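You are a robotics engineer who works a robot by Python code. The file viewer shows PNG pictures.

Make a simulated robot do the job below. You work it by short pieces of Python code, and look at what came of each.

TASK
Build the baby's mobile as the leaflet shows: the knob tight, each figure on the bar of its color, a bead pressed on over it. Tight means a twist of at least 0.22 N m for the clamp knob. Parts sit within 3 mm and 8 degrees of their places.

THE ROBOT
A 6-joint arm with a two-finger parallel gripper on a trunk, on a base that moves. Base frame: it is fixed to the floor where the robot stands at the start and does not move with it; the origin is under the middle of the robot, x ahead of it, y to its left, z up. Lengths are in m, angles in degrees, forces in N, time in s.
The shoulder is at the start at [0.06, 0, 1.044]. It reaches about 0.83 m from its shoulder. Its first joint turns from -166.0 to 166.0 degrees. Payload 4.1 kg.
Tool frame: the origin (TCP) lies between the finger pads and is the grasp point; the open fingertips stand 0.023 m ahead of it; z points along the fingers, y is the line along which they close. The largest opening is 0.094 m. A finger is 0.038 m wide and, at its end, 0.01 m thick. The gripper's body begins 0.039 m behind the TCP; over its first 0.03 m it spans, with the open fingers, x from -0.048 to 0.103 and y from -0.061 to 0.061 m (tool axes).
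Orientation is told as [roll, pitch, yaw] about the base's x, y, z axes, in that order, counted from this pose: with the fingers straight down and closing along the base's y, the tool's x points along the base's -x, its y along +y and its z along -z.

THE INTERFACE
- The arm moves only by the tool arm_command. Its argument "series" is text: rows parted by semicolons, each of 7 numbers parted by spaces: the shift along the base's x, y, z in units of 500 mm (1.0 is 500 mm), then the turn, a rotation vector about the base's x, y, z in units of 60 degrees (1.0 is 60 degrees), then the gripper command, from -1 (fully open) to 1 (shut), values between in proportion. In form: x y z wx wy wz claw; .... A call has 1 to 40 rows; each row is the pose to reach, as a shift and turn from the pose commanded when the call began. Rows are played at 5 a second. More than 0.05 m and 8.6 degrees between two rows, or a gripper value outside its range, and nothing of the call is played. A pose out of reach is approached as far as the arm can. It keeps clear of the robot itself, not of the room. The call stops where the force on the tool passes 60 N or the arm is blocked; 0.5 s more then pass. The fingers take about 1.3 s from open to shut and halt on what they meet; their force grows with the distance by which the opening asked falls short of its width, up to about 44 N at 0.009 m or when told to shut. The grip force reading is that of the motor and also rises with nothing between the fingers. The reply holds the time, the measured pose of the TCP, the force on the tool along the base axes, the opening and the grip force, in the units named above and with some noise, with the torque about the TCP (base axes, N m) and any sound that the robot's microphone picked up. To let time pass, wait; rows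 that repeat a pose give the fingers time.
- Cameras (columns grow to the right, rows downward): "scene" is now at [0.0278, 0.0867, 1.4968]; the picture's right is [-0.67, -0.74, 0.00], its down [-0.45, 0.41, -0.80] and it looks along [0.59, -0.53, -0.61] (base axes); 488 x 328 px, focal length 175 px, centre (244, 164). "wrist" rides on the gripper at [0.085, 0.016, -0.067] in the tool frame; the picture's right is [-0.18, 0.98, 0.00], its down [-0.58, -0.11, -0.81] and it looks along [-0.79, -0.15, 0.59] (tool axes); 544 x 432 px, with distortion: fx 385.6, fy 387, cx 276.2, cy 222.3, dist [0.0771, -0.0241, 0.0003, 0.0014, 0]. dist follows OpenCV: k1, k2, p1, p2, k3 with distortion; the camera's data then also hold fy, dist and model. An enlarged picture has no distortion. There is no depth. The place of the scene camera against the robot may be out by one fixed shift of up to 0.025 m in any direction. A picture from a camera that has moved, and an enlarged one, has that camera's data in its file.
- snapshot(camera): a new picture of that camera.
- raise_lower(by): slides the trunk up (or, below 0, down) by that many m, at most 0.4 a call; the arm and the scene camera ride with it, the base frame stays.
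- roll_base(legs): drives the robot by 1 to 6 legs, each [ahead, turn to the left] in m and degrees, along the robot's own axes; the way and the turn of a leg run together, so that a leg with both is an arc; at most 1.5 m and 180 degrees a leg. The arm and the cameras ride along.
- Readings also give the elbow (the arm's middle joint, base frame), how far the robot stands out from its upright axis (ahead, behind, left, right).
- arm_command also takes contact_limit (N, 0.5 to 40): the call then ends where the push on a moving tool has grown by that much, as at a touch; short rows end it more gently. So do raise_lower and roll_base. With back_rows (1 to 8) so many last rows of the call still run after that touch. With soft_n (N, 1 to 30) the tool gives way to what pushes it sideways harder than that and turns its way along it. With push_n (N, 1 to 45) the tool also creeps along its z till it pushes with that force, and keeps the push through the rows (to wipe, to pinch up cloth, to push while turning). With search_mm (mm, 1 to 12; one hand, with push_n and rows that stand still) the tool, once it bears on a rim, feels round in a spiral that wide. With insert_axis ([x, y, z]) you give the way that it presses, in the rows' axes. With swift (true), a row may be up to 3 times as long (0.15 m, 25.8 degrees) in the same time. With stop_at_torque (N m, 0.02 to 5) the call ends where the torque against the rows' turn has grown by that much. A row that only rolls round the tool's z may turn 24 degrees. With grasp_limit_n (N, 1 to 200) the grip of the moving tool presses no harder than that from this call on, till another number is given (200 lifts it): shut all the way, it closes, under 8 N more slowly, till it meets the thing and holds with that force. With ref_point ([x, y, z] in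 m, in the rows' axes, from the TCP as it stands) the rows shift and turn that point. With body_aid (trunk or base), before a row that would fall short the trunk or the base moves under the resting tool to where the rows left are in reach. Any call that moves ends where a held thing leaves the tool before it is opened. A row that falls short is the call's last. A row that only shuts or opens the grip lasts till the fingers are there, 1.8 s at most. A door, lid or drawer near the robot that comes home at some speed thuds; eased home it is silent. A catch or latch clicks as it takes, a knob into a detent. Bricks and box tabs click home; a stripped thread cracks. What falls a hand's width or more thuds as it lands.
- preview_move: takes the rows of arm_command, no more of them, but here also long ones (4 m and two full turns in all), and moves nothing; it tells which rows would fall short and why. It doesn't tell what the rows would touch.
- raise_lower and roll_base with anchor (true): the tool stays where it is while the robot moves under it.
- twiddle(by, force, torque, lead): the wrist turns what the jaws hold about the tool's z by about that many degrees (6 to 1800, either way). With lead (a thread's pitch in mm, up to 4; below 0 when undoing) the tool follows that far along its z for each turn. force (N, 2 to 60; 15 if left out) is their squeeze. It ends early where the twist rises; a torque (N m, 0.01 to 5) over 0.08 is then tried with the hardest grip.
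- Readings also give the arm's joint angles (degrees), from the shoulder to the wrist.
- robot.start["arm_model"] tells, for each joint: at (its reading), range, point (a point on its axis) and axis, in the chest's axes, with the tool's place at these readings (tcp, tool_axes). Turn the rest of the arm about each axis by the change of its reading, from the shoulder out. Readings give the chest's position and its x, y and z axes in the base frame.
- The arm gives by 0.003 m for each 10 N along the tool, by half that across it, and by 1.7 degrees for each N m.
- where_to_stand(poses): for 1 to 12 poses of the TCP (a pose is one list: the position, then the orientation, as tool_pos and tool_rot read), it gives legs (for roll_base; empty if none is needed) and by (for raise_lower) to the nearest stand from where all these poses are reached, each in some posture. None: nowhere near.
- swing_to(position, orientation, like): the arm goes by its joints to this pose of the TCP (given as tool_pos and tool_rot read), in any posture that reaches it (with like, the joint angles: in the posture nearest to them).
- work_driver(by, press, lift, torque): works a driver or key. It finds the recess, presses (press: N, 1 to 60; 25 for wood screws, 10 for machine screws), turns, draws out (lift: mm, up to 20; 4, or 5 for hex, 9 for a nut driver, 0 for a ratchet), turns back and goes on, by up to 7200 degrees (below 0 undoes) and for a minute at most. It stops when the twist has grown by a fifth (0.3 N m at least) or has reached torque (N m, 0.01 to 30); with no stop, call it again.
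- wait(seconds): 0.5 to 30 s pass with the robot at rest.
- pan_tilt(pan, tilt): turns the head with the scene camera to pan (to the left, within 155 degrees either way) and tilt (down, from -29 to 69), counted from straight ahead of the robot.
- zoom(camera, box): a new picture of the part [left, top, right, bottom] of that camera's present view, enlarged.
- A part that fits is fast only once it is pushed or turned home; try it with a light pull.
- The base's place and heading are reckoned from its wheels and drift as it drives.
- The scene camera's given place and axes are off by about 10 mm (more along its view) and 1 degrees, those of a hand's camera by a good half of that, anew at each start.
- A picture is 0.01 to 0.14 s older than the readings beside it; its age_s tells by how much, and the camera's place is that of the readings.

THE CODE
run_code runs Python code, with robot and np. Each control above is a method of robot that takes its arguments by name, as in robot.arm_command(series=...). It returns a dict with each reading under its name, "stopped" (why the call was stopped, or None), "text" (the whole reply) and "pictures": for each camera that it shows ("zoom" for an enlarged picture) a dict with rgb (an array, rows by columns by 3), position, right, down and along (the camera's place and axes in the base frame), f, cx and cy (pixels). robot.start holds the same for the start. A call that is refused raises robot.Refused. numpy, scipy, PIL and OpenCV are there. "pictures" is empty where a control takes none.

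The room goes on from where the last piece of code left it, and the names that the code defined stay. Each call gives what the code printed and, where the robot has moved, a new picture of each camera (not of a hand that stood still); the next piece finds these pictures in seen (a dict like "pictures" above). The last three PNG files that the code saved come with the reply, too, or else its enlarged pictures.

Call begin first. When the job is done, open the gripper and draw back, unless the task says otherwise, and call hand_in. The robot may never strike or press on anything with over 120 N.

Request:
begin()

```text
The code runs in /workdir/runs/start0.
time_s: 0.0
tool_pos: [0.2679, -0.3091, 1.0533]
tool_rot: [0.0, 0.0, 0.0]
contact_force: [0.4, -0.4, -0.5]
wrist_torque: [0.01, 0.02, 0.0]
width: 0.094
grip_force: 0.0
joint angles: [56.0, 3.7, 0.0, 113.7, 0.0, 62.7, -56.0]
elbow: [0.0908, -0.0502, 1.3554]
trunk travel left (down, up): [-0.474, 0.116]
robot x, y, heading: [0.001, 0.0028, -0.2]
stands out: [0.32, 0.255, 0.268, 0.37]
chest position: [0.0009, -0.0009, 1.0448]
chest axes: [[1.0, 0.0, 0.0], [0.0, 1.0, 0.0], [0.0, 0.0, 1.0]]
head pan, tilt: [-42.2, 37.3]
at 0 s; pictures: scene, wrist
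```

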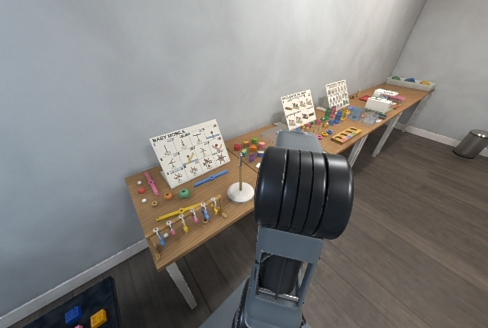

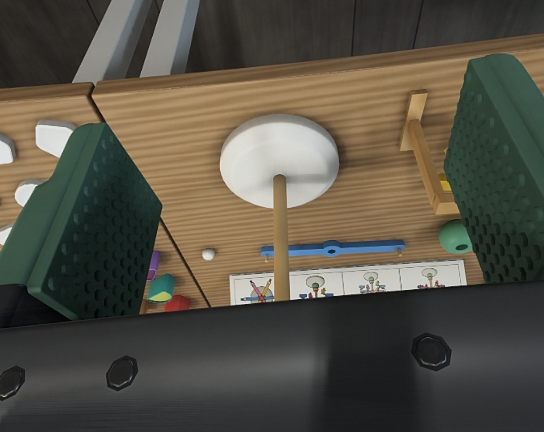

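```python
import json
print({k:(v if k not in('pictures',) else None) for k,v in robot.start.items()})
r=robot.zoom(camera='scene',box=[145,115,235,195])
r=robot.zoom(camera='scene',box=[125,160,245,260])
r=robot.zoom(camera='scene',box=[205,130,295,215])
```

```text
{'stopped': None, 'text': 'time_s: 0.0\ntool_pos: [0.2679, -0.3091, 1.0533]\ntool_rot: [0.0, 0.0, 0.0]\ncontact_force: [0.4, -0.4, -0.5]\nwrist_torque: [0.01, 0.02, 0.0]\nwidth: 0.094\ngrip_force: 0.0\njoint angles: [56.0, 3.7, 0.0, 113.7, 0.0, 62.7, -56.0]\nelbow: [0.0908, -0.0502, 1.3554]\ntrunk travel left (down, up): [-0.474, 0.116]\nrobot x, y, heading: [0.001, 0.0028, -0.2]\nstands out: [0.32, 0.255, 0.268, 0.37]\nchest position: [0.0009, -0.0009, 1.0448]\nchest axes: [[1.0, 0.0, 0.0], [0.0, 1.0, 0.0], [0.0, 0.0, 1.0]]\nhead pan, tilt: [-42.2, 37.3]', 'time_s': 0.0, 'tool_pos': [0.2679, -0.3091, 1.0533], 'tool_rot': [0.0, 0.0, 0.0], 'contact_force': [0.4, -0.4, -0.5], 'wrist_torque': [0.01, 0.02, 0.0], 'width': 0.094, 'grip_force': 0.0, 'joint angles': [56.0, 3.7, 0.0, 113.7, 0.0, 62.7, -56.0], 'elbow': [0.0908, -0.0502, 1.3554], 'trunk travel left (down, up)': [-0.474, 0.116], 'robot x, y, heading': [0.001, 0.0028, -0.2], 'stands out': [0.32, 0.255, 0.268, 0.37], 'chest position': [0.0009, -0.0009, 1.0448], 'chest axes': [[1.0, 0.0, 0.0], [0.0, 1.0, 0.0], [0.0, 0.0, 1.0]], 'head pan, tilt': [-42.2, 37.3], 'pictures': None, 'arm_model': {'at': [56.03, 3.69, 0.0, 113.66, 0.0, 62.65, -56.02], 'range': [[-164.0, 164.0], [-84.0, 118.0], [0.0, 0.0], [2.0, 147.0], [-164.0, 164.0], [-115.0, 115.0], [-172.0, 172.0]], 'point': [[0.06, 0.0, -0.1608], [0.06, 0.0, 0.0001], [0.0634, -0.005, 0.0935], [0.0915, -0.0466, 0.3093], [0.1543, -0.1398, 0.2919], [0.2679, -0.3086, 0.1867], [0.2679, -0.3086, 0.1167]], 'axis':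 [[0.0, 0.0, -1.0], [0.8293, 0.5588, 0.0], [0.0, 0.0, 0.0], [0.8293, 0.5588, 0.0], [0.4963, -0.7366, -0.4594], [0.8293, 0.5588, -0.0001], [0.0, -0.0001, -1.0]], 'slides': [False, False, False, False, False, False, False], 'tcp': [0.2679, -0.3086, 0.0097], 'tool_axes': [[-1.0, 0.0001, 0.0], [0.0001, 1.0, -0.0001], [0.0, -0.0001, -1.0]]}}
at 0 s; pictures: 002_zoom.png, 003_zoom.png, 004_zoom.png
```

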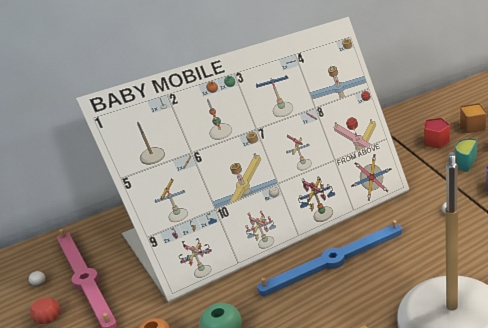

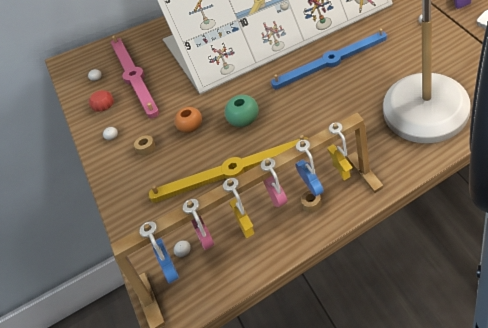

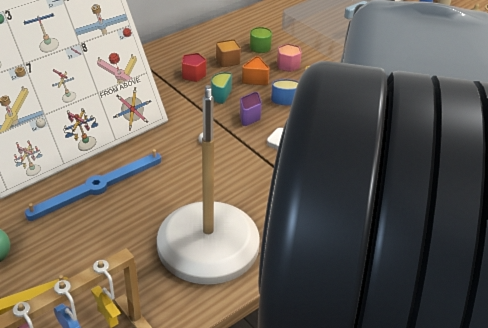

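```python
import cv2, numpy as np
from PIL import Image
from scipy.spatial.transform import Rotation as Rot
def save(p,name,scale=1):
    a=p['rgb'] if isinstance(p,dict) else p
    im=Image.fromarray(np.asarray(a).astype(np.uint8))
    if scale!=1: im=im.resize((int(im.width*scale),int(im.height*scale)),Image.LANCZOS)
    im.save(name)
for c in ('scene','wrist'):
    print(c,{k:v for k,v in robot.start['pictures'][c].items() if k!='rgb'})
r=robot.zoom(camera='scene',box=[150,122,204,170]); save(r['pictures']['zoom'],'a.png',2)
print({k:v for k,v in r['pictures']['zoom'].items() if k!='rgb'})
r=robot.zoom(camera='scene',box=[180,118,234,166]); save(r['pictures']['zoom'],'b.png',2)
r=robot.zoom(camera='scene',box=[160,148,234,192]); save(r['pictures']['zoom'],'c.png',2)
```

```text
scene {'position': array([0.0278, 0.0867, 1.4968]), 'right': array([-0.6717, -0.7408,  0.    ]), 'down': array([-0.4486,  0.4068, -0.7958]), 'along': array([ 0.5895, -0.5345, -0.6056]), 'f': 175.3, 'cx': 244.0, 'cy': 164.0, 'age_s': 0.092}
wrist {'position': array([ 0.1837, -0.2927,  1.1209]), 'right': array([0.1843, 0.9829, 0.0011]), 'down': array([ 0.5823, -0.1101,  0.8055]), 'along': array([ 0.7918, -0.1477, -0.5926]), 'f': 385.6, 'cx': 276.2, 'cy': 222.3, 'fy': 387.0, 'dist': array([ 0.0771, -0.0241,  0.0003,  0.0014,  0.    ]), 'model': 'radial', 'age_s': 0.076}
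{'position': array([0.0278, 0.0867, 1.4968]), 'right': array([-0.6717, -0.7408,  0.    ]), 'down': array([-0.4486,  0.4068, -0.7958]), 'along': array([ 0.5895, -0.5345, -0.6056]), 'f': 1197.9, 'cx': 701.8, 'cy': 287.0, 'age_s': 0.092}
at 0 s; pictures: a.png, b.png, c.png
```

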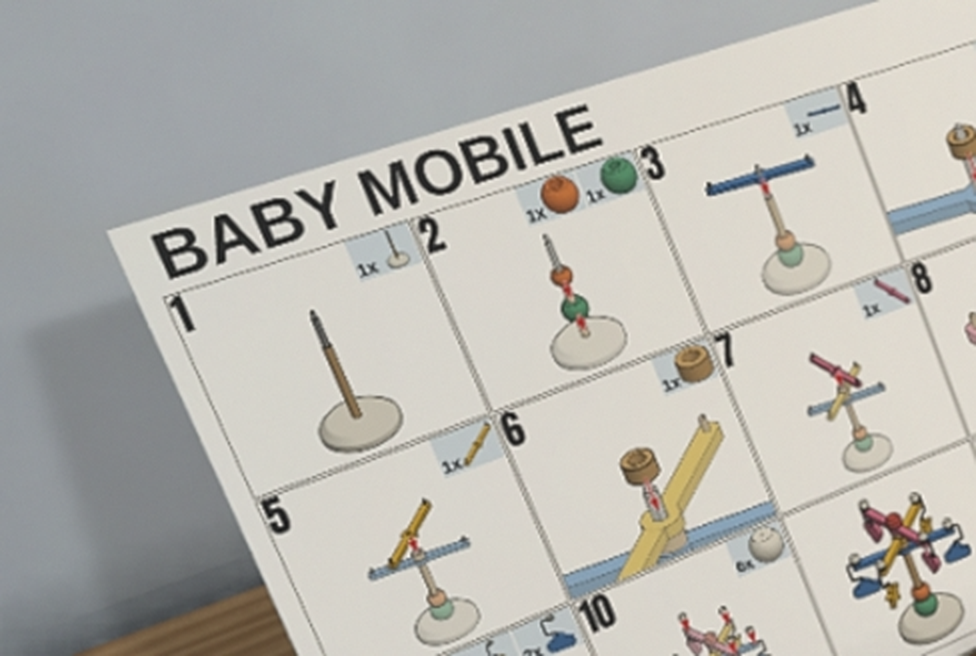

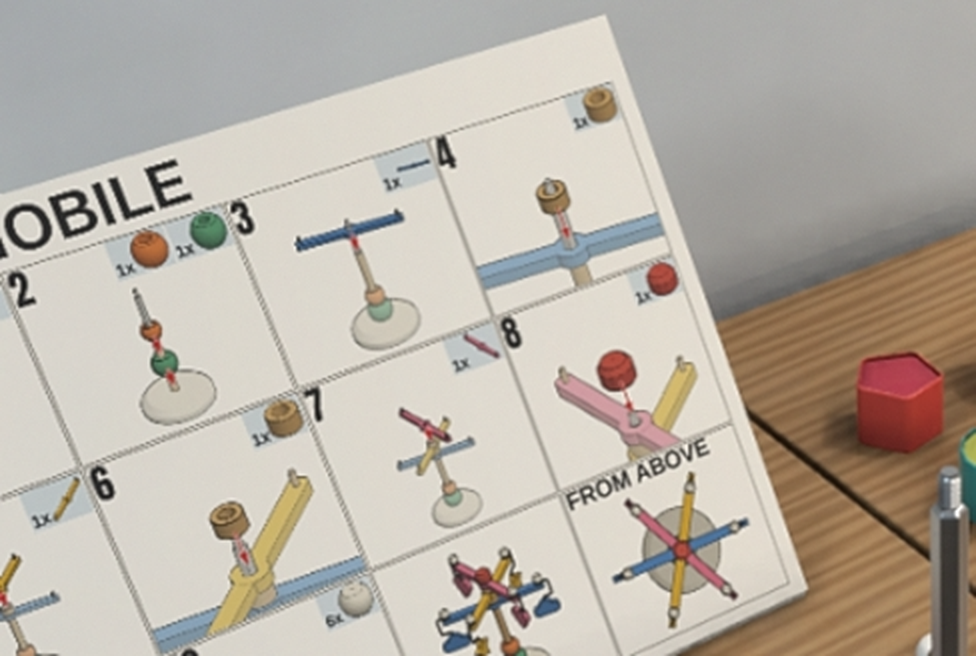

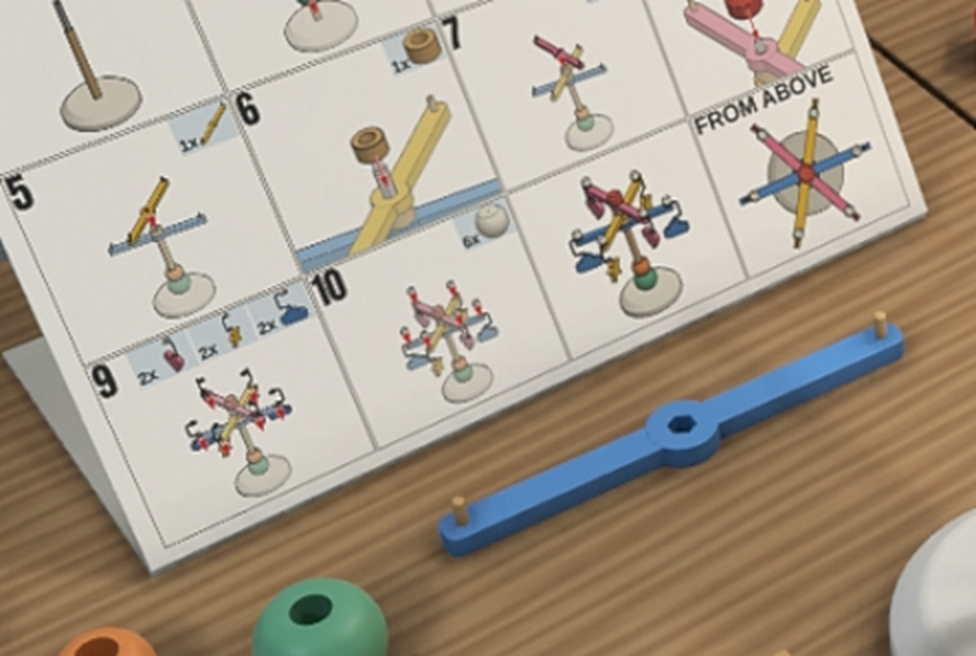

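```python
def ray(p,u,v):
    if p.get('dist') is not None:
        K=np.array([[p['f'],0,p['cx']],[0,p.get('fy',p['f']),p['cy']],[0,0,1.]])
        x,y=cv2.undistortPoints(np.array([[[u,v]]],float),K,np.array(p['dist'],float))[0,0]
    else:
        x=(u-p['cx'])/p['f']; y=(v-p['cy'])/p.get('fy',p['f'])
    d=np.array(p['along'])+x*np.array(p['right'])+y*np.array(p['down'])
    return np.array(p['position'],float),d/np.linalg.norm(d)
def onz(p,u,v,z):
    o,d=ray(p,u,v); return o+d*(z-o[2])/d[2]
def tri(obs):
    A=np.zeros((3,3));b=np.zeros(3);rs=[]
    for p,u,v in obs:
        o,d=ray(p,u,v);M=np.eye(3)-np.outer(d,d);A+=M;b+=M@o;rs.append((o,M))
    X=np.linalg.solve(A,b)
    return X,[round(float(np.linalg.norm(M@(X-o))),4) for o,M in rs]
def proj(p,X):
    X=np.atleast_2d(X)-np.array(p['position'])
    z=X@p['along'];x=X@p['right']/z;y=X@p['down']/z
    if p.get('dist') is not None:
        k1,k2,p1,p2,k3=p['dist'];r2=x*x+y*y;g=1+k1*r2+k2*r2**2+k3*r2**3
        x,y=x*g+2*p1*x*y+p2*(r2+2*x*x),y*g+p1*(r2+2*y*y)+2*p2*x*y
    return np.stack([x*p['f']+p['cx'],y*p.get('fy',p['f'])+p['cy']],1)
np.set_printoptions(precision=4,suppress=True)
S0=robot.start['pictures']['scene'];W0=robot.start['pictures']['wrist']
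print('post base',tri([(S0,205+208/488*90,130+232/328*85*0.99),(W0,279,177)]))
print('blue hub',tri([(S0,160+683/976*74,148+424/656*49.7-2.9),(W0,332,248)]))
z=robot.zoom(camera='scene',box=[120,150,270,280])['pictures']['zoom']; save(z,'a.png',2)
Z0=z
print({k:v for k,v in z.items() if k!='rgb'}, z['rgb'].shape)
```

```text
post base (array([ 0.5178, -0.3539,  0.8141]), [0.0077, 0.0077])
blue hub (array([ 0.7579, -0.3062,  0.7696]), [0.0097, 0.0097])
{'position': array([0.0278, 0.0867, 1.4968]), 'right': array([-0.6717, -0.7408,  0.    ]), 'down': array([-0.4486,  0.4068, -0.7958]), 'along': array([ 0.5895, -0.5345, -0.6056]), 'f': 442.3, 'cx': 367.6, 'cy': 35.3, 'age_s': 0.092} (328, 488, 3)
at 0 s; pictures: a.png
```

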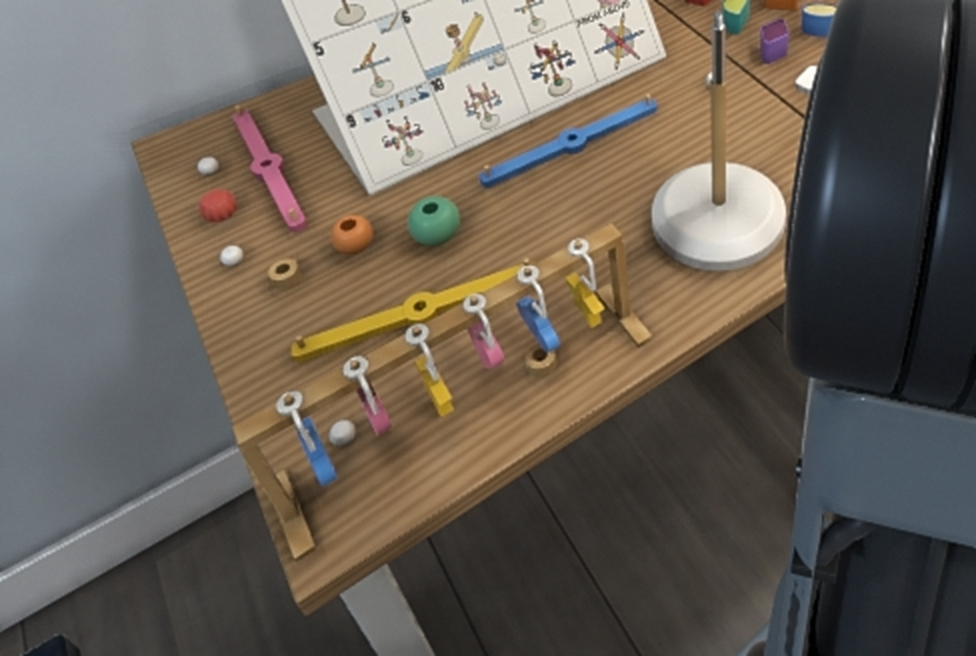

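```python
pts={'corner near':(302,600),'corner far':(134,147),'edge':(780,290),'bead1':(207,166),'knob':(217,205),'bead2':(231,256),'spacer1':(283,270),'pinkhub':(266,163),'orange':(352,236),'green':(433,222),'yellowhub':(421,305),'bead3':(342,433),'spacer2':(540,360),'bluehub':(572,138),'stand':(718,220),'bead4':(712,79),'rackL':(300,550),'rackR':(640,338),'leafL':(372,192),'leafR':(665,57)}
for k,(u,v) in pts.items(): print(k,onz(Z0,u/2,v/2,0.775))
r=robot.zoom(camera='wrist',box=[150,80,480,330]); save(r['pictures']['zoom'],'a.png',2)
```

```text
corner near [0.4615 0.1346 0.775 ]
corner far [1.106  0.0911 0.775 ]
edge [ 0.4271 -0.3368  0.775 ]
bead1 [1.0114 0.0363 0.775 ]
knob [0.9367 0.0482 0.775 ]
bead2 [0.8486 0.0615 0.775 ]
spacer1 [0.7926 0.0277 0.775 ]
pinkhub [ 0.9699 -0.0171  0.775 ]
orange [ 0.79   -0.0449  0.775 ]
green [ 0.75   -0.1194  0.775 ]
yellowhub [ 0.6548 -0.0579  0.775 ]
bead3 [0.5735 0.0568 0.775 ]
spacer2 [ 0.5204 -0.1116  0.775 ]
bluehub [ 0.7637 -0.3107  0.775 ]
stand [ 0.5416 -0.3536  0.775 ]
bead4 [ 0.7375 -0.5151  0.775 ]
rackL [0.499  0.1218 0.775 ]
rackR [ 0.4767 -0.1963  0.775 ]
leafL [ 0.8394 -0.0895  0.775 ]
leafR [ 0.8181 -0.4996  0.775 ]
at 0 s; pictures: a.png
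```

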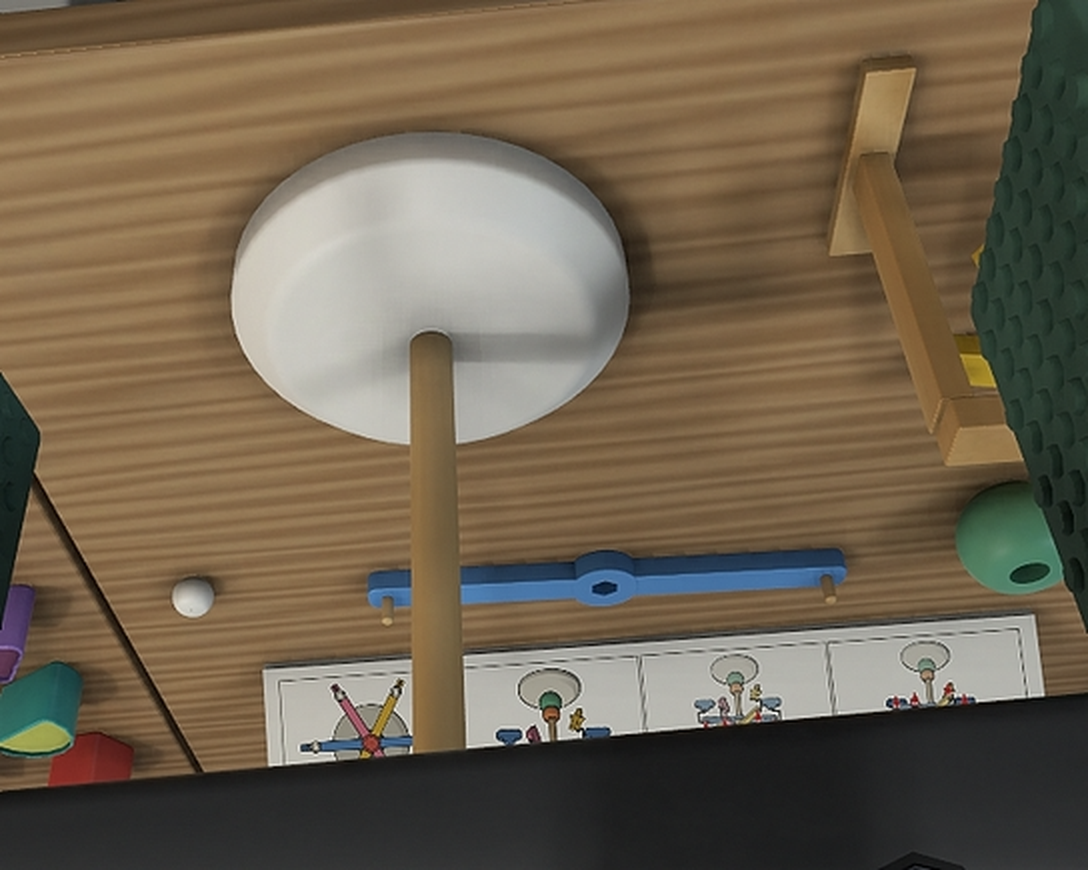

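```python
r=robot.pan_tilt(pan=0,tilt=45); save(r['pictures']['scene'],'a.png',2); S1=r['pictures']['scene']
r=robot.pan_tilt(pan=50,tilt=45); save(r['pictures']['scene'],'b.png',2); S2=r['pictures']['scene']
r=robot.pan_tilt(pan=0,tilt=69); save(r['pictures']['scene'],'c.png',2); S3=r['pictures']['scene']
print(r['text'])
```

```text
Traceback (most recent call last):
  File "code5", line 2, in <module>
    r=robot.pan_tilt(pan=0,tilt=45); save(r['pictures']['scene'],'a.png',2); S1=r['pictures']['scene']
                                          ~~~~~~~~~~~~~^^^^^^^^^
KeyError: 'scene'
at 1 s; pictures: scene, wrist
```

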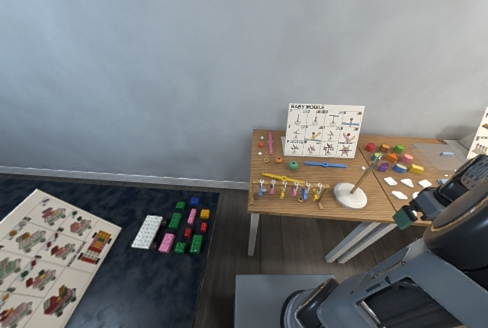

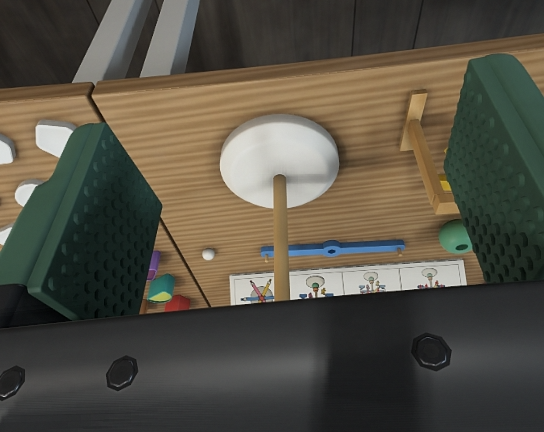

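```python
def snap(c): return robot.snapshot(camera=c)['pictures'][c]
def zoom(c,box): return robot.zoom(camera=c,box=[float(b) for b in box])['pictures']['zoom']
S1=snap('scene')
Z1=zoom('scene',[240,120,390,221]); save(Z1,'a.png',2)
print({k:v for k,v in Z1.items() if k!='rgb'})
r=robot.pan_tilt(pan=0,tilt=69); S3=snap('scene'); save(S3,'c.png',2)
print(r['text'])
```

```text
{'position': array([0.0496, 0.1665, 1.4815]), 'right': array([ 0.0003, -1.    ,  0.    ]), 'down': array([-0.7066, -0.0002, -0.7076]), 'along': array([ 0.7076,  0.0002, -0.7066]), 'f': 569.3, 'cx': 13.4, 'cy': 142.9, 'age_s': 0.083}
time_s: 2.8
tool_pos: [0.2679, -0.3091, 1.0533]
tool_rot: [0.0, 0.0, 0.0]
contact_force: [0.3, 0.7, -0.9]
wrist_torque: [-0.01, -0.01, 0.03]
width: 0.094
grip_force: 0.1
joint angles: [56.0, 3.7, 0.0, 113.7, 0.0, 62.7, -56.0]
elbow: [0.0908, -0.0502, 1.3554]
trunk travel left (down, up): [-0.474, 0.116]
robot x, y, heading: [0.001, 0.0028, -0.2]
stands out: [0.32, 0.255, 0.276, 0.37]
chest position: [0.0009, -0.0009, 1.0448]
chest axes: [[1.0, 0.0, 0.0], [0.0, 1.0, 0.0], [0.0, 0.0, 1.0]]
head pan, tilt: [0.0, 68.7]
at 3 s; pictures: scene, wrist, a.png, c.png
```

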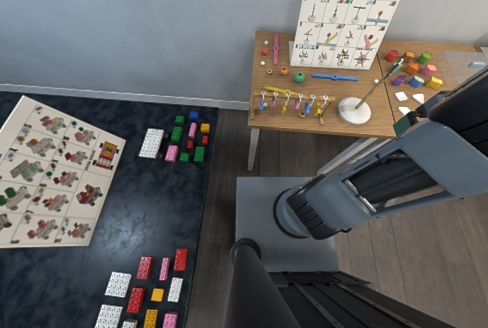

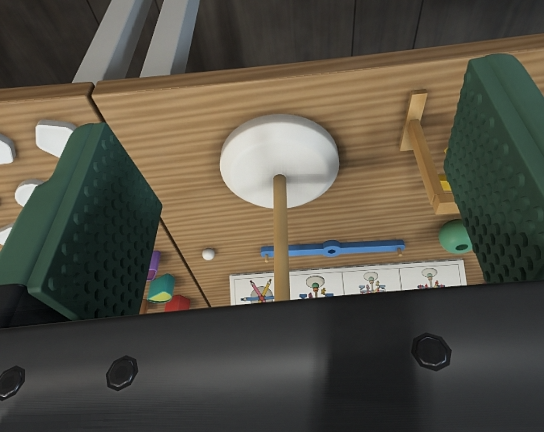

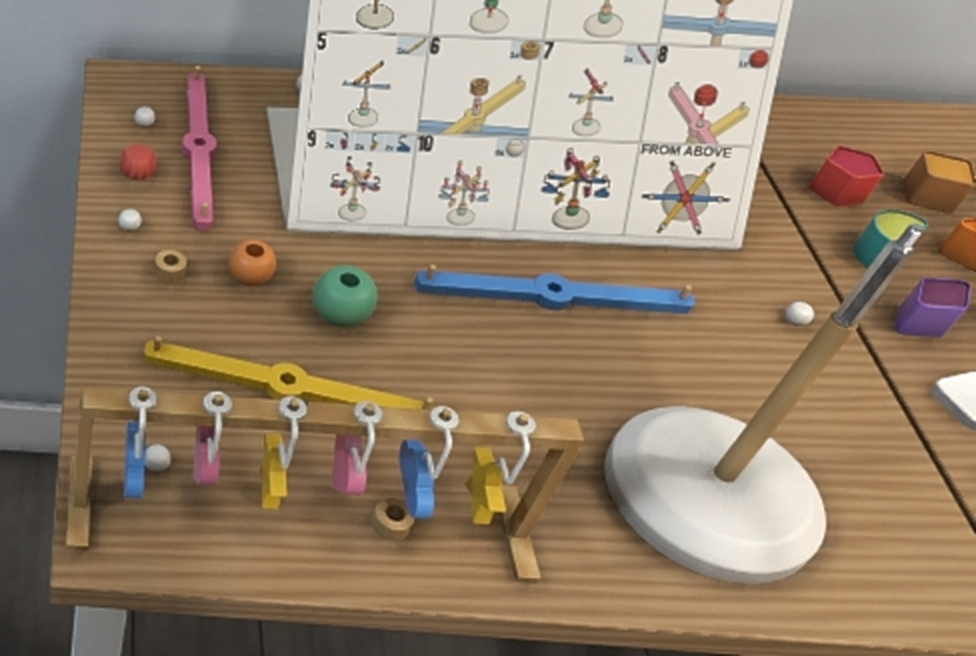

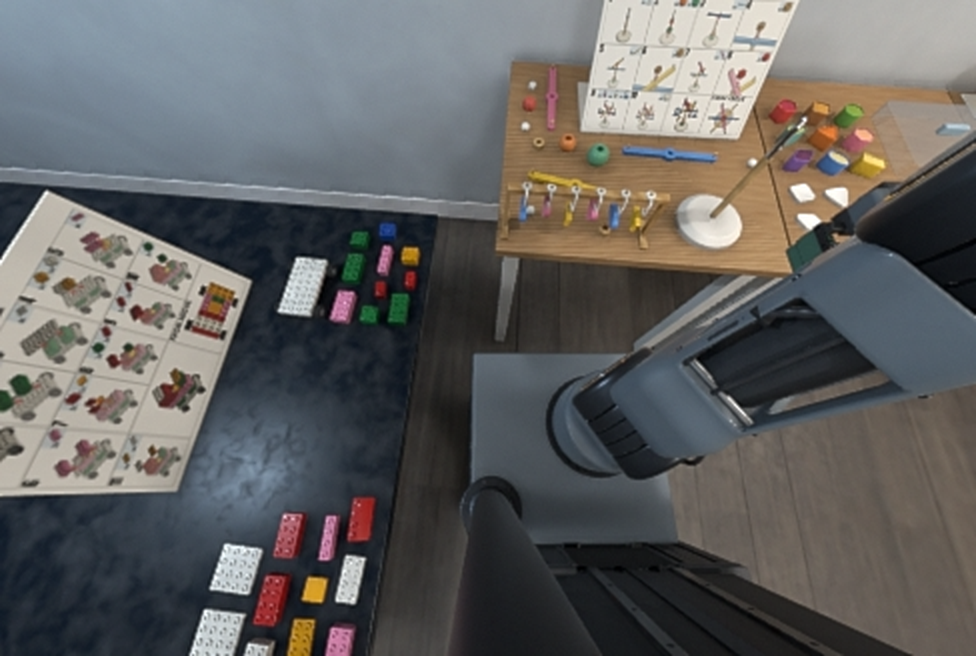

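```python
for P in ([1.02,0.04,0.8,0,0,0],[1.02,0.04,0.8,0,-25,0],[0.94,0.05,0.8,0,0,0],[0.53,-0.35,1.1,0,0,0]):
    print(robot.where_to_stand(poses=[P])['text'])
r=robot.pan_tilt(pan=-15,tilt=45)
S4=snap('scene')
def zoomat(c,p,X,half):
    u,v=proj(p,X)[0]; h,w=p['rgb'].shape[:2]
    hw=half; hh=half*h/w
    u=np.clip(u,hw,w-hw); v=np.clip(v,hh,h-hh)
    return zoom(c,[u-hw,v-hh,u+hw,v+hh])
Za=zoomat('scene',S4,[0.95,-0.03,0.78],40); save(Za,'a.png',2)
Zb=zoomat('scene',S4,[0.52,-0.04,0.84],45); save(Zb,'b.png',2)
Zc=zoomat('scene',S4,[0.53,-0.35,0.93],60); save(Zc,'c.png',2)
```

```text
legs: [[0.0, 24.4], [0.9062, 0.0], [0.0, -24.4]]
by: 0.0
legs: [[0.0, 24.4], [0.9062, 0.0], [0.0, -24.4]]
by: 0.0
legs: [[0.0, 24.4], [0.9062, 0.0], [0.0, -24.4]]
by: 0.0
legs: [[0.0, -45.0], [0.1061, 0.0], [0.0, 45.0]]
by: 0.1
at 4 s; pictures: scene, wrist, a.png, b.png, c.png
```

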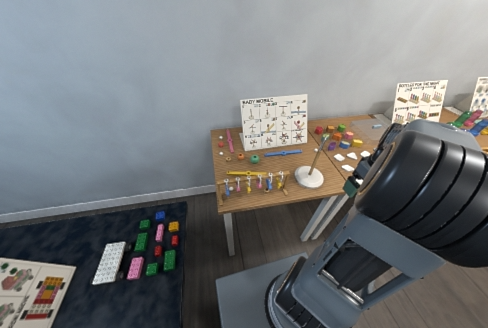

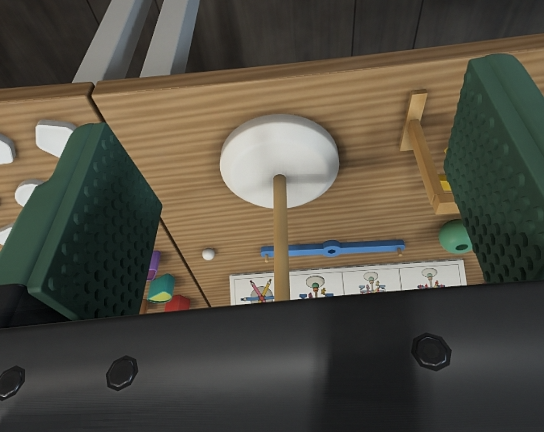

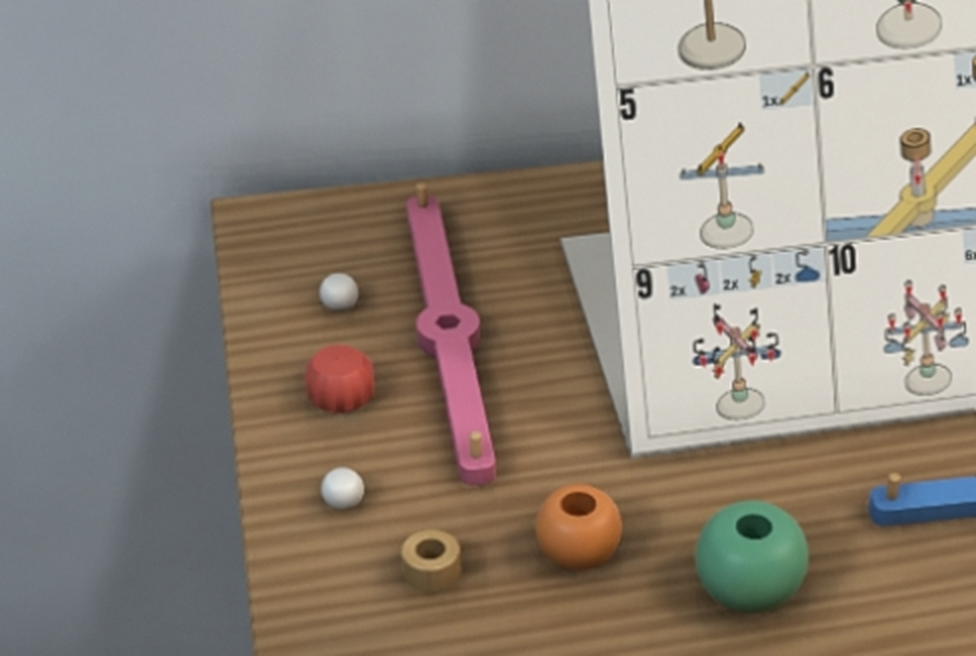

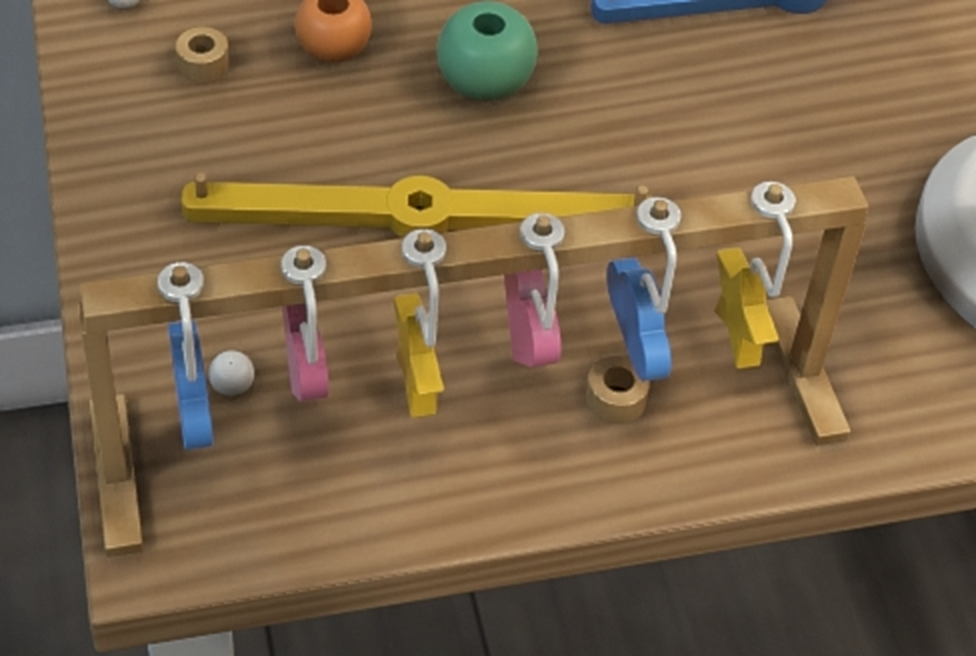

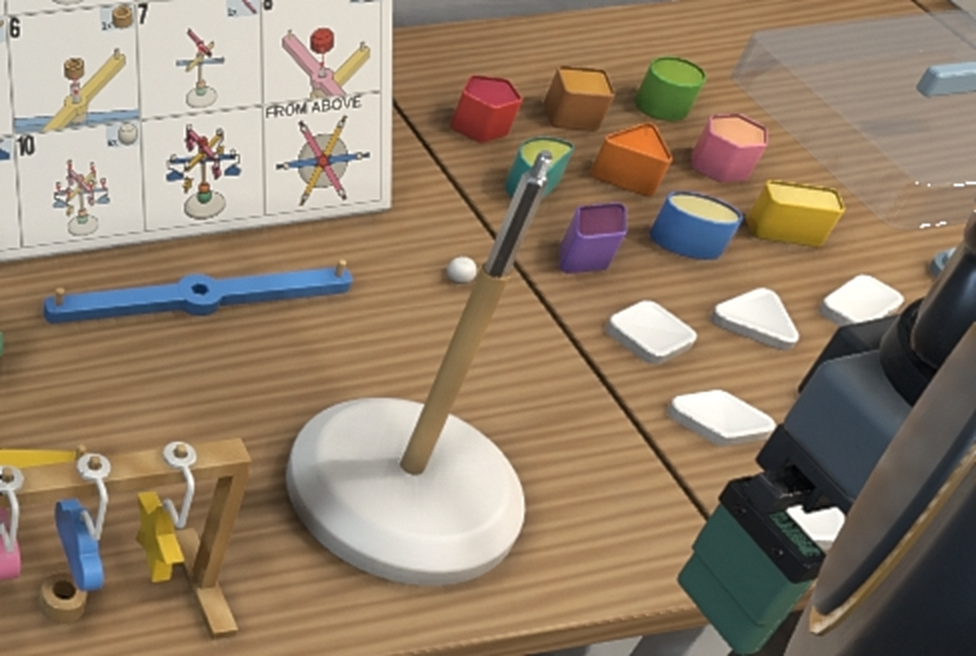

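```python
R0=np.diag([-1.,1,-1])
def RR(roll=0,pitch=0,yaw=0): return Rot.from_euler('xyz',[roll,pitch,yaw],degrees=True).as_matrix()@R0
def rpy(R): return Rot.from_matrix(R@R0.T).as_euler('xyz',degrees=True)
def rotv(axis,deg): 
    a=np.array(axis,float); return Rot.from_rotvec(a/np.linalg.norm(a)*np.radians(deg)).as_matrix()
class St: pass
st=St(); st.grip=-1.0; st.log=[]
def upd(r):
    if 'tool_pos' in r:
        st.r=r; st.p=np.array(r['tool_pos']); st.R=RR(*r['tool_rot'])
    return r
def brief(r=None):
    r=r or st.r
    print('pos',r['tool_pos'],'rot',r['tool_rot'],'F',r['contact_force'],'T',r['wrist_torque'],'w',r['width'],'g',r['grip_force'],'J',r['joint angles'],'STOP' if r['stopped'] else '',r['stopped'] or '')
    known=('time_s','tool_pos','tool_rot','contact_force','wrist_torque','width','grip_force','joint angles','elbow','trunk travel','robot x','stands out','chest ','head pan')
    for l in r['text'].split('\n'):
        if not l.startswith(known): print('   >>',l)
def gw(w): return float(np.clip(1-2*w/0.094,-1,1))
def row(dp,dR,g):
    rv=Rot.from_matrix(dR).as_rotvec(degrees=True)/60 if np.shape(dR)==(3,3) else np.array(dR)/60
    return ' '.join('%.5f'%x for x in [*(np.array(dp)/0.5),*rv,g])
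def mkrows(p,R,g,step=0.03,astep=7,p0=None,Rs=None):
    p0=st.p if p0 is None else p0; Rs=st.R if Rs is None else Rs
    dp=np.array(p,float)-p0; rv=Rot.from_matrix(R@Rs.T).as_rotvec(degrees=True)
    n=int(max(1,np.ceil(np.linalg.norm(dp)/step),np.ceil(np.linalg.norm(rv)/astep)))
    return [row(dp*(i+1)/n,rv*(i+1)/n,g) for i in range(n)]
def move(p=None,R=None,g=None,step=0.03,astep=7,hold=1,quiet=False,**kw):
    p=st.p if p is None else np.array(p,float); R=st.R if R is None else R
    if g is not None: st.grip=g
    while True:
        rows=mkrows(p,R,st.grip,step,astep)
        last=len(rows)+hold<=40
        rows=(rows+[rows[-1]]*hold) if last else rows[:30]
        r=upd(robot.arm_command(series='; '.join(rows),**kw))
        if last or r['stopped']: break
    if not quiet or r['stopped']: brief(r)
    return r
def rel(dp=(0,0,0),rv=(0,0,0),g=None,step=0.03,astep=7,hold=1,quiet=False,**kw):
    if g is not None: st.grip=g
    dp=np.array(dp,float);rv=np.array(rv,float)
    n=int(max(1,np.ceil(np.linalg.norm(dp)/step),np.ceil(np.linalg.norm(rv)/astep)))
    rows=[row(dp*(i+1)/n,rv*(i+1)/n,st.grip) for i in range(n)]
    rows+= [rows[-1]]*hold
    r=upd(robot.arm_command(series='; '.join(rows),**kw))
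    if not quiet or r['stopped']: brief(r)
    return r
def prev(p,R):
    r=robot.preview_move(series='; '.join(mkrows(p,R,st.grip,0.05,8)[:40])); print(r['text']); return r
AM=robot.start['arm_model']; JI=[0,1,3,4,5,6]
def fk(q):
    T=np.eye(4); pts=[]
    for i in range(7):
        pt=np.array(AM['point'][i]); pts.append(T[:3,:3]@pt+T[:3,3])
        if i==2: continue
        Ri=rotv(AM['axis'][i],q[i]-AM['at'][i]); Ti=np.eye(4);Ti[:3,:3]=Ri;Ti[:3,3]=pt-Ri@pt; T=T@Ti
    return T[:3,:3]@np.array(AM['tcp'])+T[:3,3], T[:3,:3]@np.array(AM['tool_axes']).T, np.array(pts)
from scipy.optimize import least_squares
def ik(p,R,chest=None,head=None,q0=None):
    chest=np.array(st.r['chest position'] if chest is None else chest)
    C=np.array(st.r['chest axes']).T if head is None else rotv([0,0,1],head)
    pl=C.T@(np.array(p)-chest); Rl=C.T@R
    q0=np.array(st.r['joint angles'] if q0 is None else q0,float)
    lo=np.array([AM['range'][i][0] for i in JI]);hi=np.array([AM['range'][i][1] for i in JI])
    def f(x):
        q=np.zeros(7);q[JI]=x;a,b,_=fk(q)
        return np.r_[a-pl,0.2*Rot.from_matrix(b@Rl.T).as_rotvec()]
    s=least_squares(f,np.clip(q0[JI],lo+.01,hi-.01),bounds=(lo,hi))
    q=np.zeros(7);q[JI]=s.x
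    return q.round(1),round(float(np.linalg.norm(s.fun)),4),(fk(q)[2]@C.T+chest)
upd(robot.raise_lower(by=0.11)); brief(); print(st.r['chest position'])
S5=snap('scene'); save(S5,'a.png',2); save(S4,'b.png',2)
```

```text
pos [0.2681, -0.308, 1.1624] rot [0.0, 0.0, 0.0] F [0.5, 0.1, 0.9] T [-0.01, -0.01, 0.01] w 0.094 g 0.2 J [56.0, 3.7, 0.0, 113.7, 0.0, 62.6, -56.0]  
[0.001, -0.0002, 1.1538]
at 6 s; pictures: scene, wrist, a.png, b.png
```

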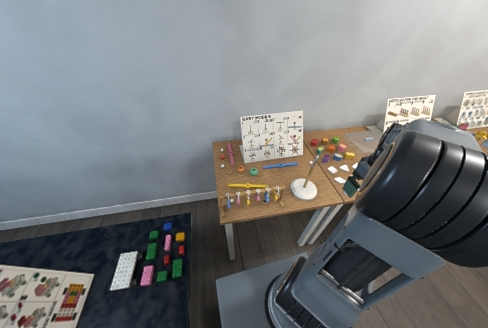

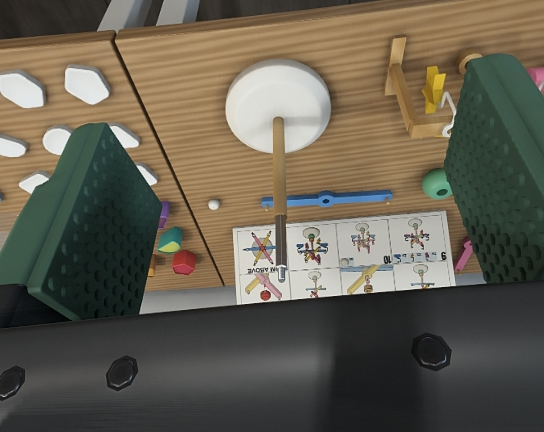

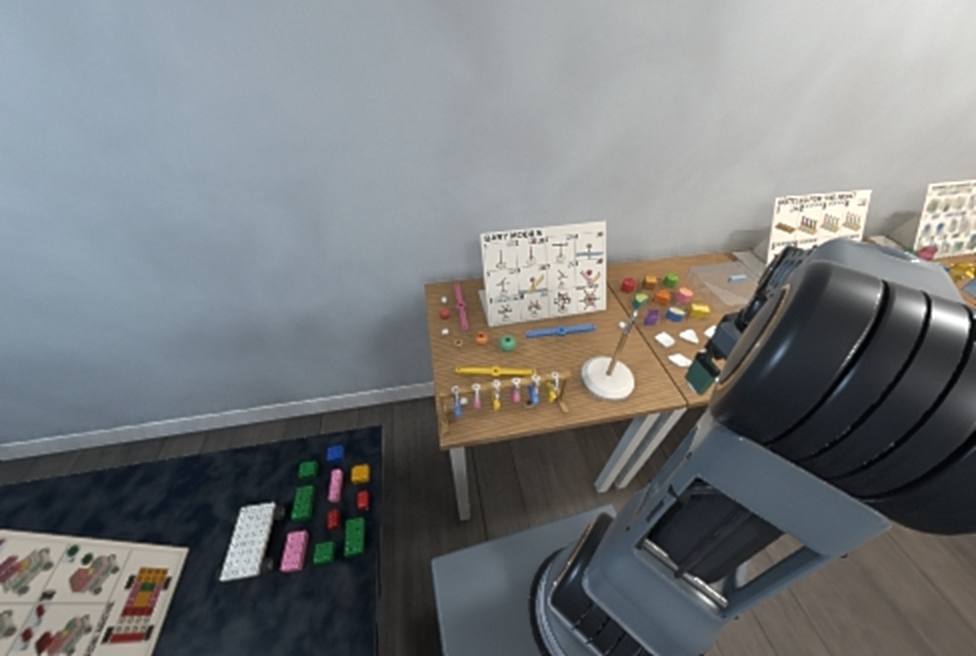

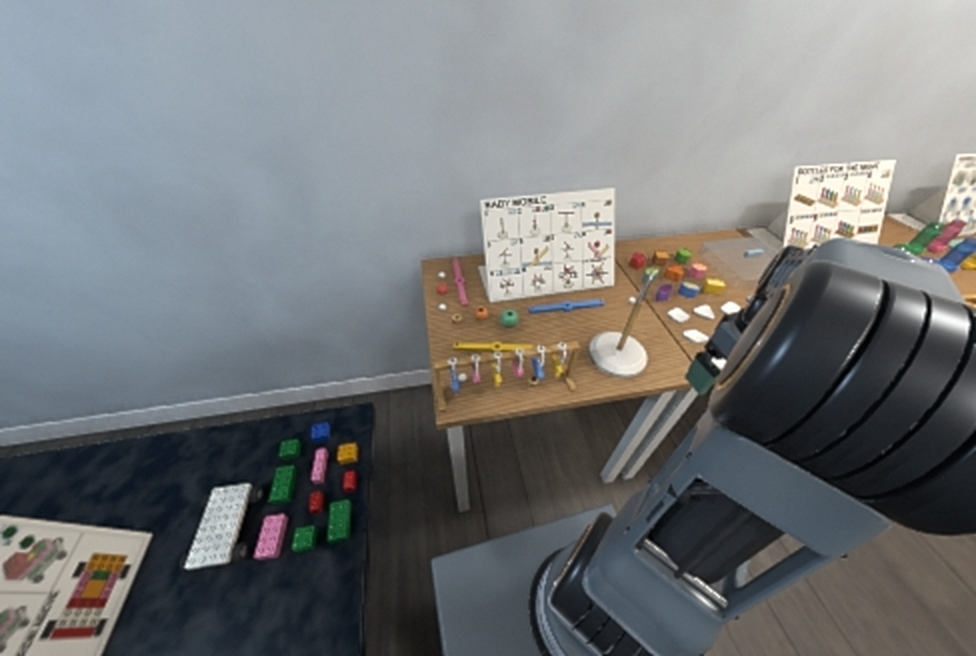

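```python
W1=seen['wrist']
pp={'dark corner':((372,404),(382,426)),'table near corner':((437,425),(441,446)),'leg foot':((463,510),(464,519)),'leg2 foot':((607,481),(601,491)),'leaf TL':((481,199),(480,232)),'leaf TR':((614,189),(605,222)),'post top':((653,272),(635,311)),'green':((509,318),(507,343))}
for k,(a,b) in pp.items(): print(k,tri([(S4,a[0]/2,a[1]/2),(S5,b[0]/2,b[1]/2)]))
print('post top',tri([(S4,653/2,272/2),(S5,635/2,311/2),(W1,282,279),(Zc,544/2,157/2)]))
print('blue hub',tri([(W0,332,251),(W1,326,201),(Zc,200/2,289/2)]))
print('legs',onz(S5,464/2,519/2,0),onz(S5,601/2,491/2,0))
print('shelf corners',onz(S5,432/2,560/2,1.154-0.2),onz(S5,612/2,506/2,1.154-0.2))
print('shelf corner', tri([(S3,473/2,354/2),(S4,432/2,560/2)]))
print(robot.roll_base.__doc__)
```

```text
dark corner (array([0.5913, 0.2929, 0.7244]), [0.0008, 0.0008])
table near corner (array([0.5042, 0.1459, 0.702 ]), [0.0003, 0.0003])
leg foot (array([ 0.5284,  0.1127, -0.0153]), [0.0007, 0.0007])
leg2 foot (array([ 0.479 , -0.4902, -0.0009]), [0.0, 0.0])
leaf TL (array([ 1.0325, -0.1013,  1.0117]), [0.0024, 0.0024])
leaf TR (array([ 0.9695, -0.5067,  1.0231]), [0.0008, 0.0008])
post top (array([ 0.5279, -0.3379,  1.0552]), [0.0022, 0.0022])
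green (array([ 0.7609, -0.1165,  0.766 ]), [0.0009, 0.0009])
post top (array([ 0.5447, -0.3548,  1.0377]), [0.0029, 0.0027, 0.001, 0.0003])
blue hub (array([ 0.7635, -0.3044,  0.7647]), [0.0031, 0.003, 0.0052])
legs [0.5239 0.1137 0.    ] [ 0.4788 -0.4898  0.    ]
shelf corners [0.1932 0.1885 0.954 ] [ 0.1919 -0.1195  0.954 ]
shelf corner (array([0.1963, 0.1914, 0.8352]), [0.0026, 0.0026])
None
at 6 s; pictures: none, as the robot has not moved
```

```python
print('wall',onz(S5,200/2,422/2,0),onz(S5,420/2,400/2,0))
def TY(tilt,yaw,spin=0):  # fingers tilted 'tilt' deg towards the horizontal direction 'yaw'; spin about tool z
    return rotv([0,0,1],yaw)@rotv([0,1,0],-tilt)@rotv([0,0,1],spin)@R0
print(ik([0.4,0.0,1.2],TY(0,0))[:2], ik([0.55,0.2,1.12],TY(12,-30))[:2])
move([0.35,-0.1,1.2],TY(0,0)); print(st.r['stands out'])
move([0.40,0.1,1.2],TY(0,-10)); print(st.r['stands out'])
move([0.57,0.22,1.12],TY(12,-30)); print(st.r['stands out'])
W2=snap('wrist')
print(proj(W2,[1.05,-0.13,0.77]))
```

```text
wall [1.3083 1.3091 0.    ] [1.1518 0.2174 0.    ]
(array([ -0. ,  -4.3,   0. , 116. ,   0. ,  68.3,   0. ]), 0.0) (array([-25.6,  30. ,   0. ,  85.7, -11.6,  58. ,  61.2]), 0.0)
pos [0.349, -0.1001, 1.2027] rot [-0.1, 0.2, -0.1] F [-0.2, 0.1, 1.2] T [0.04, 0.02, 0.03] w 0.094 g 0.1 J [19.3, -10.4, 0.0, 121.6, -0.2, 68.8, -19.2]  
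   >> joints allow a turn about the tool's z of: [190.0, -150.0]
[0.397, 0.255, 0.274, 0.268]
pos [0.399, 0.1026, 1.1988] rot [-0.1, -0.1, -9.9] F [0.1, 0.1, 0.6] T [0.01, 0.0, 0.0] w 0.094 g 0.0 J [-16.7, -1.5, 0.0, 113.2, -0.1, 68.1, 26.6]  
   >> joints allow a turn about the tool's z of: [140.0, -190.0]
[0.45, 0.255, 0.274, 0.268]
pos [0.5725, 0.2166, 1.1194] rot [0.1, -11.9, -29.9] F [0.0, -0.4, 0.0] T [-0.02, -0.01, 0.04] w 0.094 g 0.0 J [-26.2, 35.0, 0.0, 77.5, -11.4, 61.2, 61.0]  
   >> joints allow a turn about the tool's z of: [110.0, -230.0]
[0.62, 0.255, 0.309, 0.268]
[[290.9991 183.3643]]
at 12 s; pictures: scene, wrist
```

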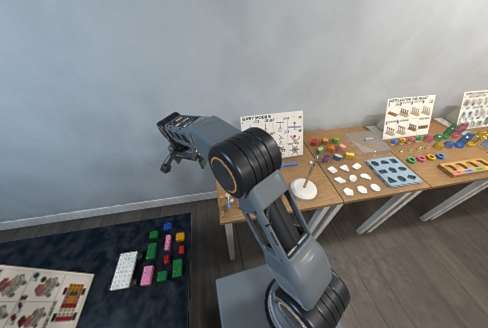

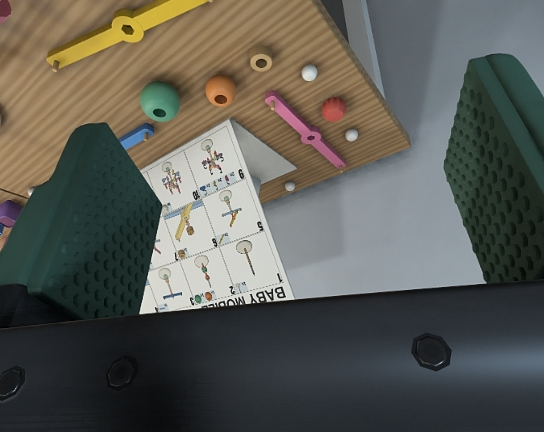

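```python
def saveR(p,name,scale=2):  # saved turned by 180 deg
    save(np.ascontiguousarray(p['rgb'][::-1,::-1]),name,scale)
Zw1=zoom('wrist',[215,90,415,249]); saveR(Zw1,'a.png')
print(onz(W2,290,187,0.775),onz(W2,352,135,0.775),onz(W2,411,146,0.765),onz(W2,297,168,0.765),onz(W2,231,120,0.765))
print(ik([0.68,0.33,1.08],TY(30,-30))[:2])
```

```text
[ 1.0533 -0.1355  0.775 ] [0.9898 0.0463 0.775 ] [1.1048 0.1007 0.765 ] [ 1.019  -0.0903  0.765 ] [ 0.8348 -0.081   0.765 ]
(array([-34.6,  76.5,   0. ,  12.8, -27.5,  76.7,  67.3]), 0.0079)
at 12 s; pictures: a.png
```

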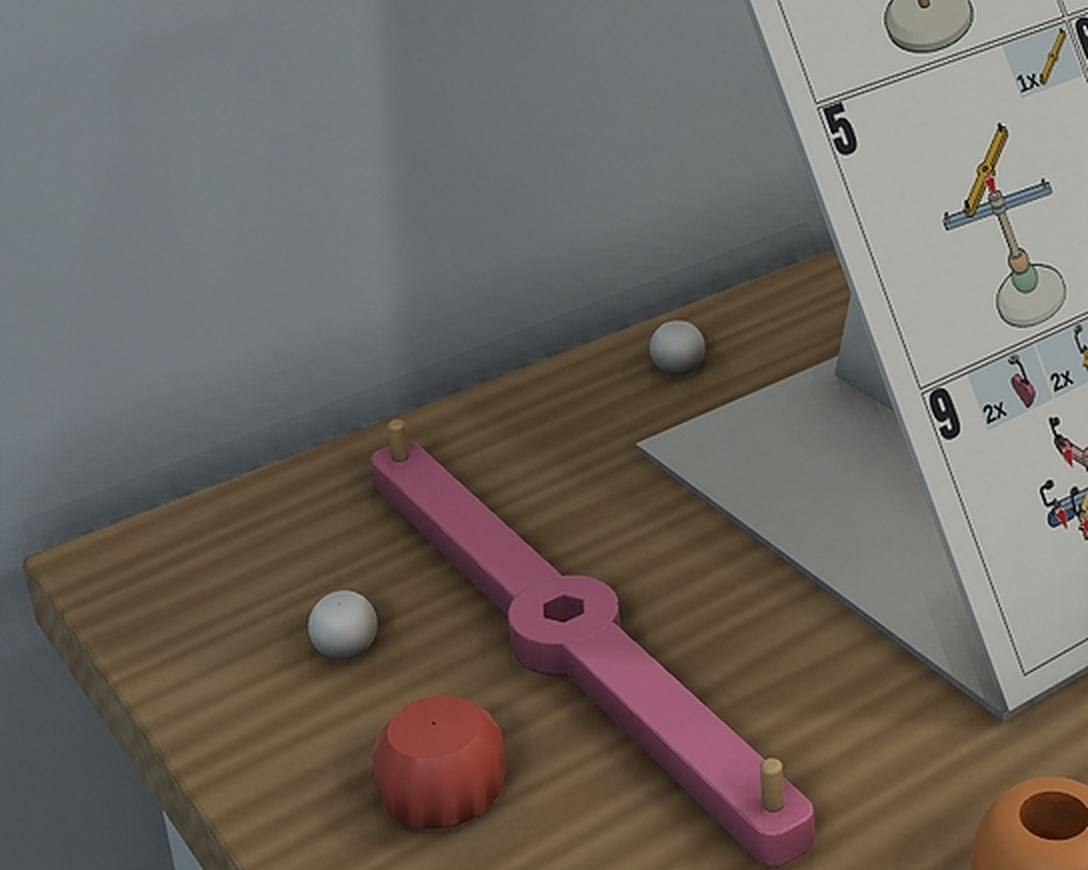

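```python
move([0.57,0.22,1.12],TY(0,0))
print(ik([0.57,0.22,1.12],TY(0,-150),q0=[-26,35,0,77,0,61,160])[:2])
print(ik([0.57,0.22,1.12],TY(0,195),q0=[-26,35,0,77,0,61,-160])[:2])
move(R=TY(0,90),quiet=True); move(R=TY(0,190))
W3=snap('wrist'); saveR(W3,'a.png')
```

```text
pos [0.5697, 0.2198, 1.1187] rot [0.0, -0.4, -0.1] F [0.3, -0.6, 0.3] T [0.01, 0.01, -0.01] w 0.094 g 0.1 J [-23.5, 38.8, 0.0, 70.6, -0.2, 70.2, 23.6]  
   >> joints allow a turn about the tool's z of: [140.0, -190.0]
(array([-23.1,  39. ,   0. ,  70.3,   0.6,  70.8, 172. ]), 0.0038)
(array([ -23.4,   39. ,    0. ,   70.2,    0. ,   70.8, -171.6]), 0.0)
pos [0.5686, 0.2195, 1.1207] rot [-0.1, 0.0, -170.1] F [0.9, 0.5, 0.5] T [-0.01, -0.01, -0.03] w 0.094 g 0.0 J [-23.3, 38.9, 0.0, 70.3, 0.1, 70.8, -166.6]  
   >> joints allow a turn about the tool's z of: [330.0, 0.0]
at 20 s; pictures: scene, wrist, a.png
```

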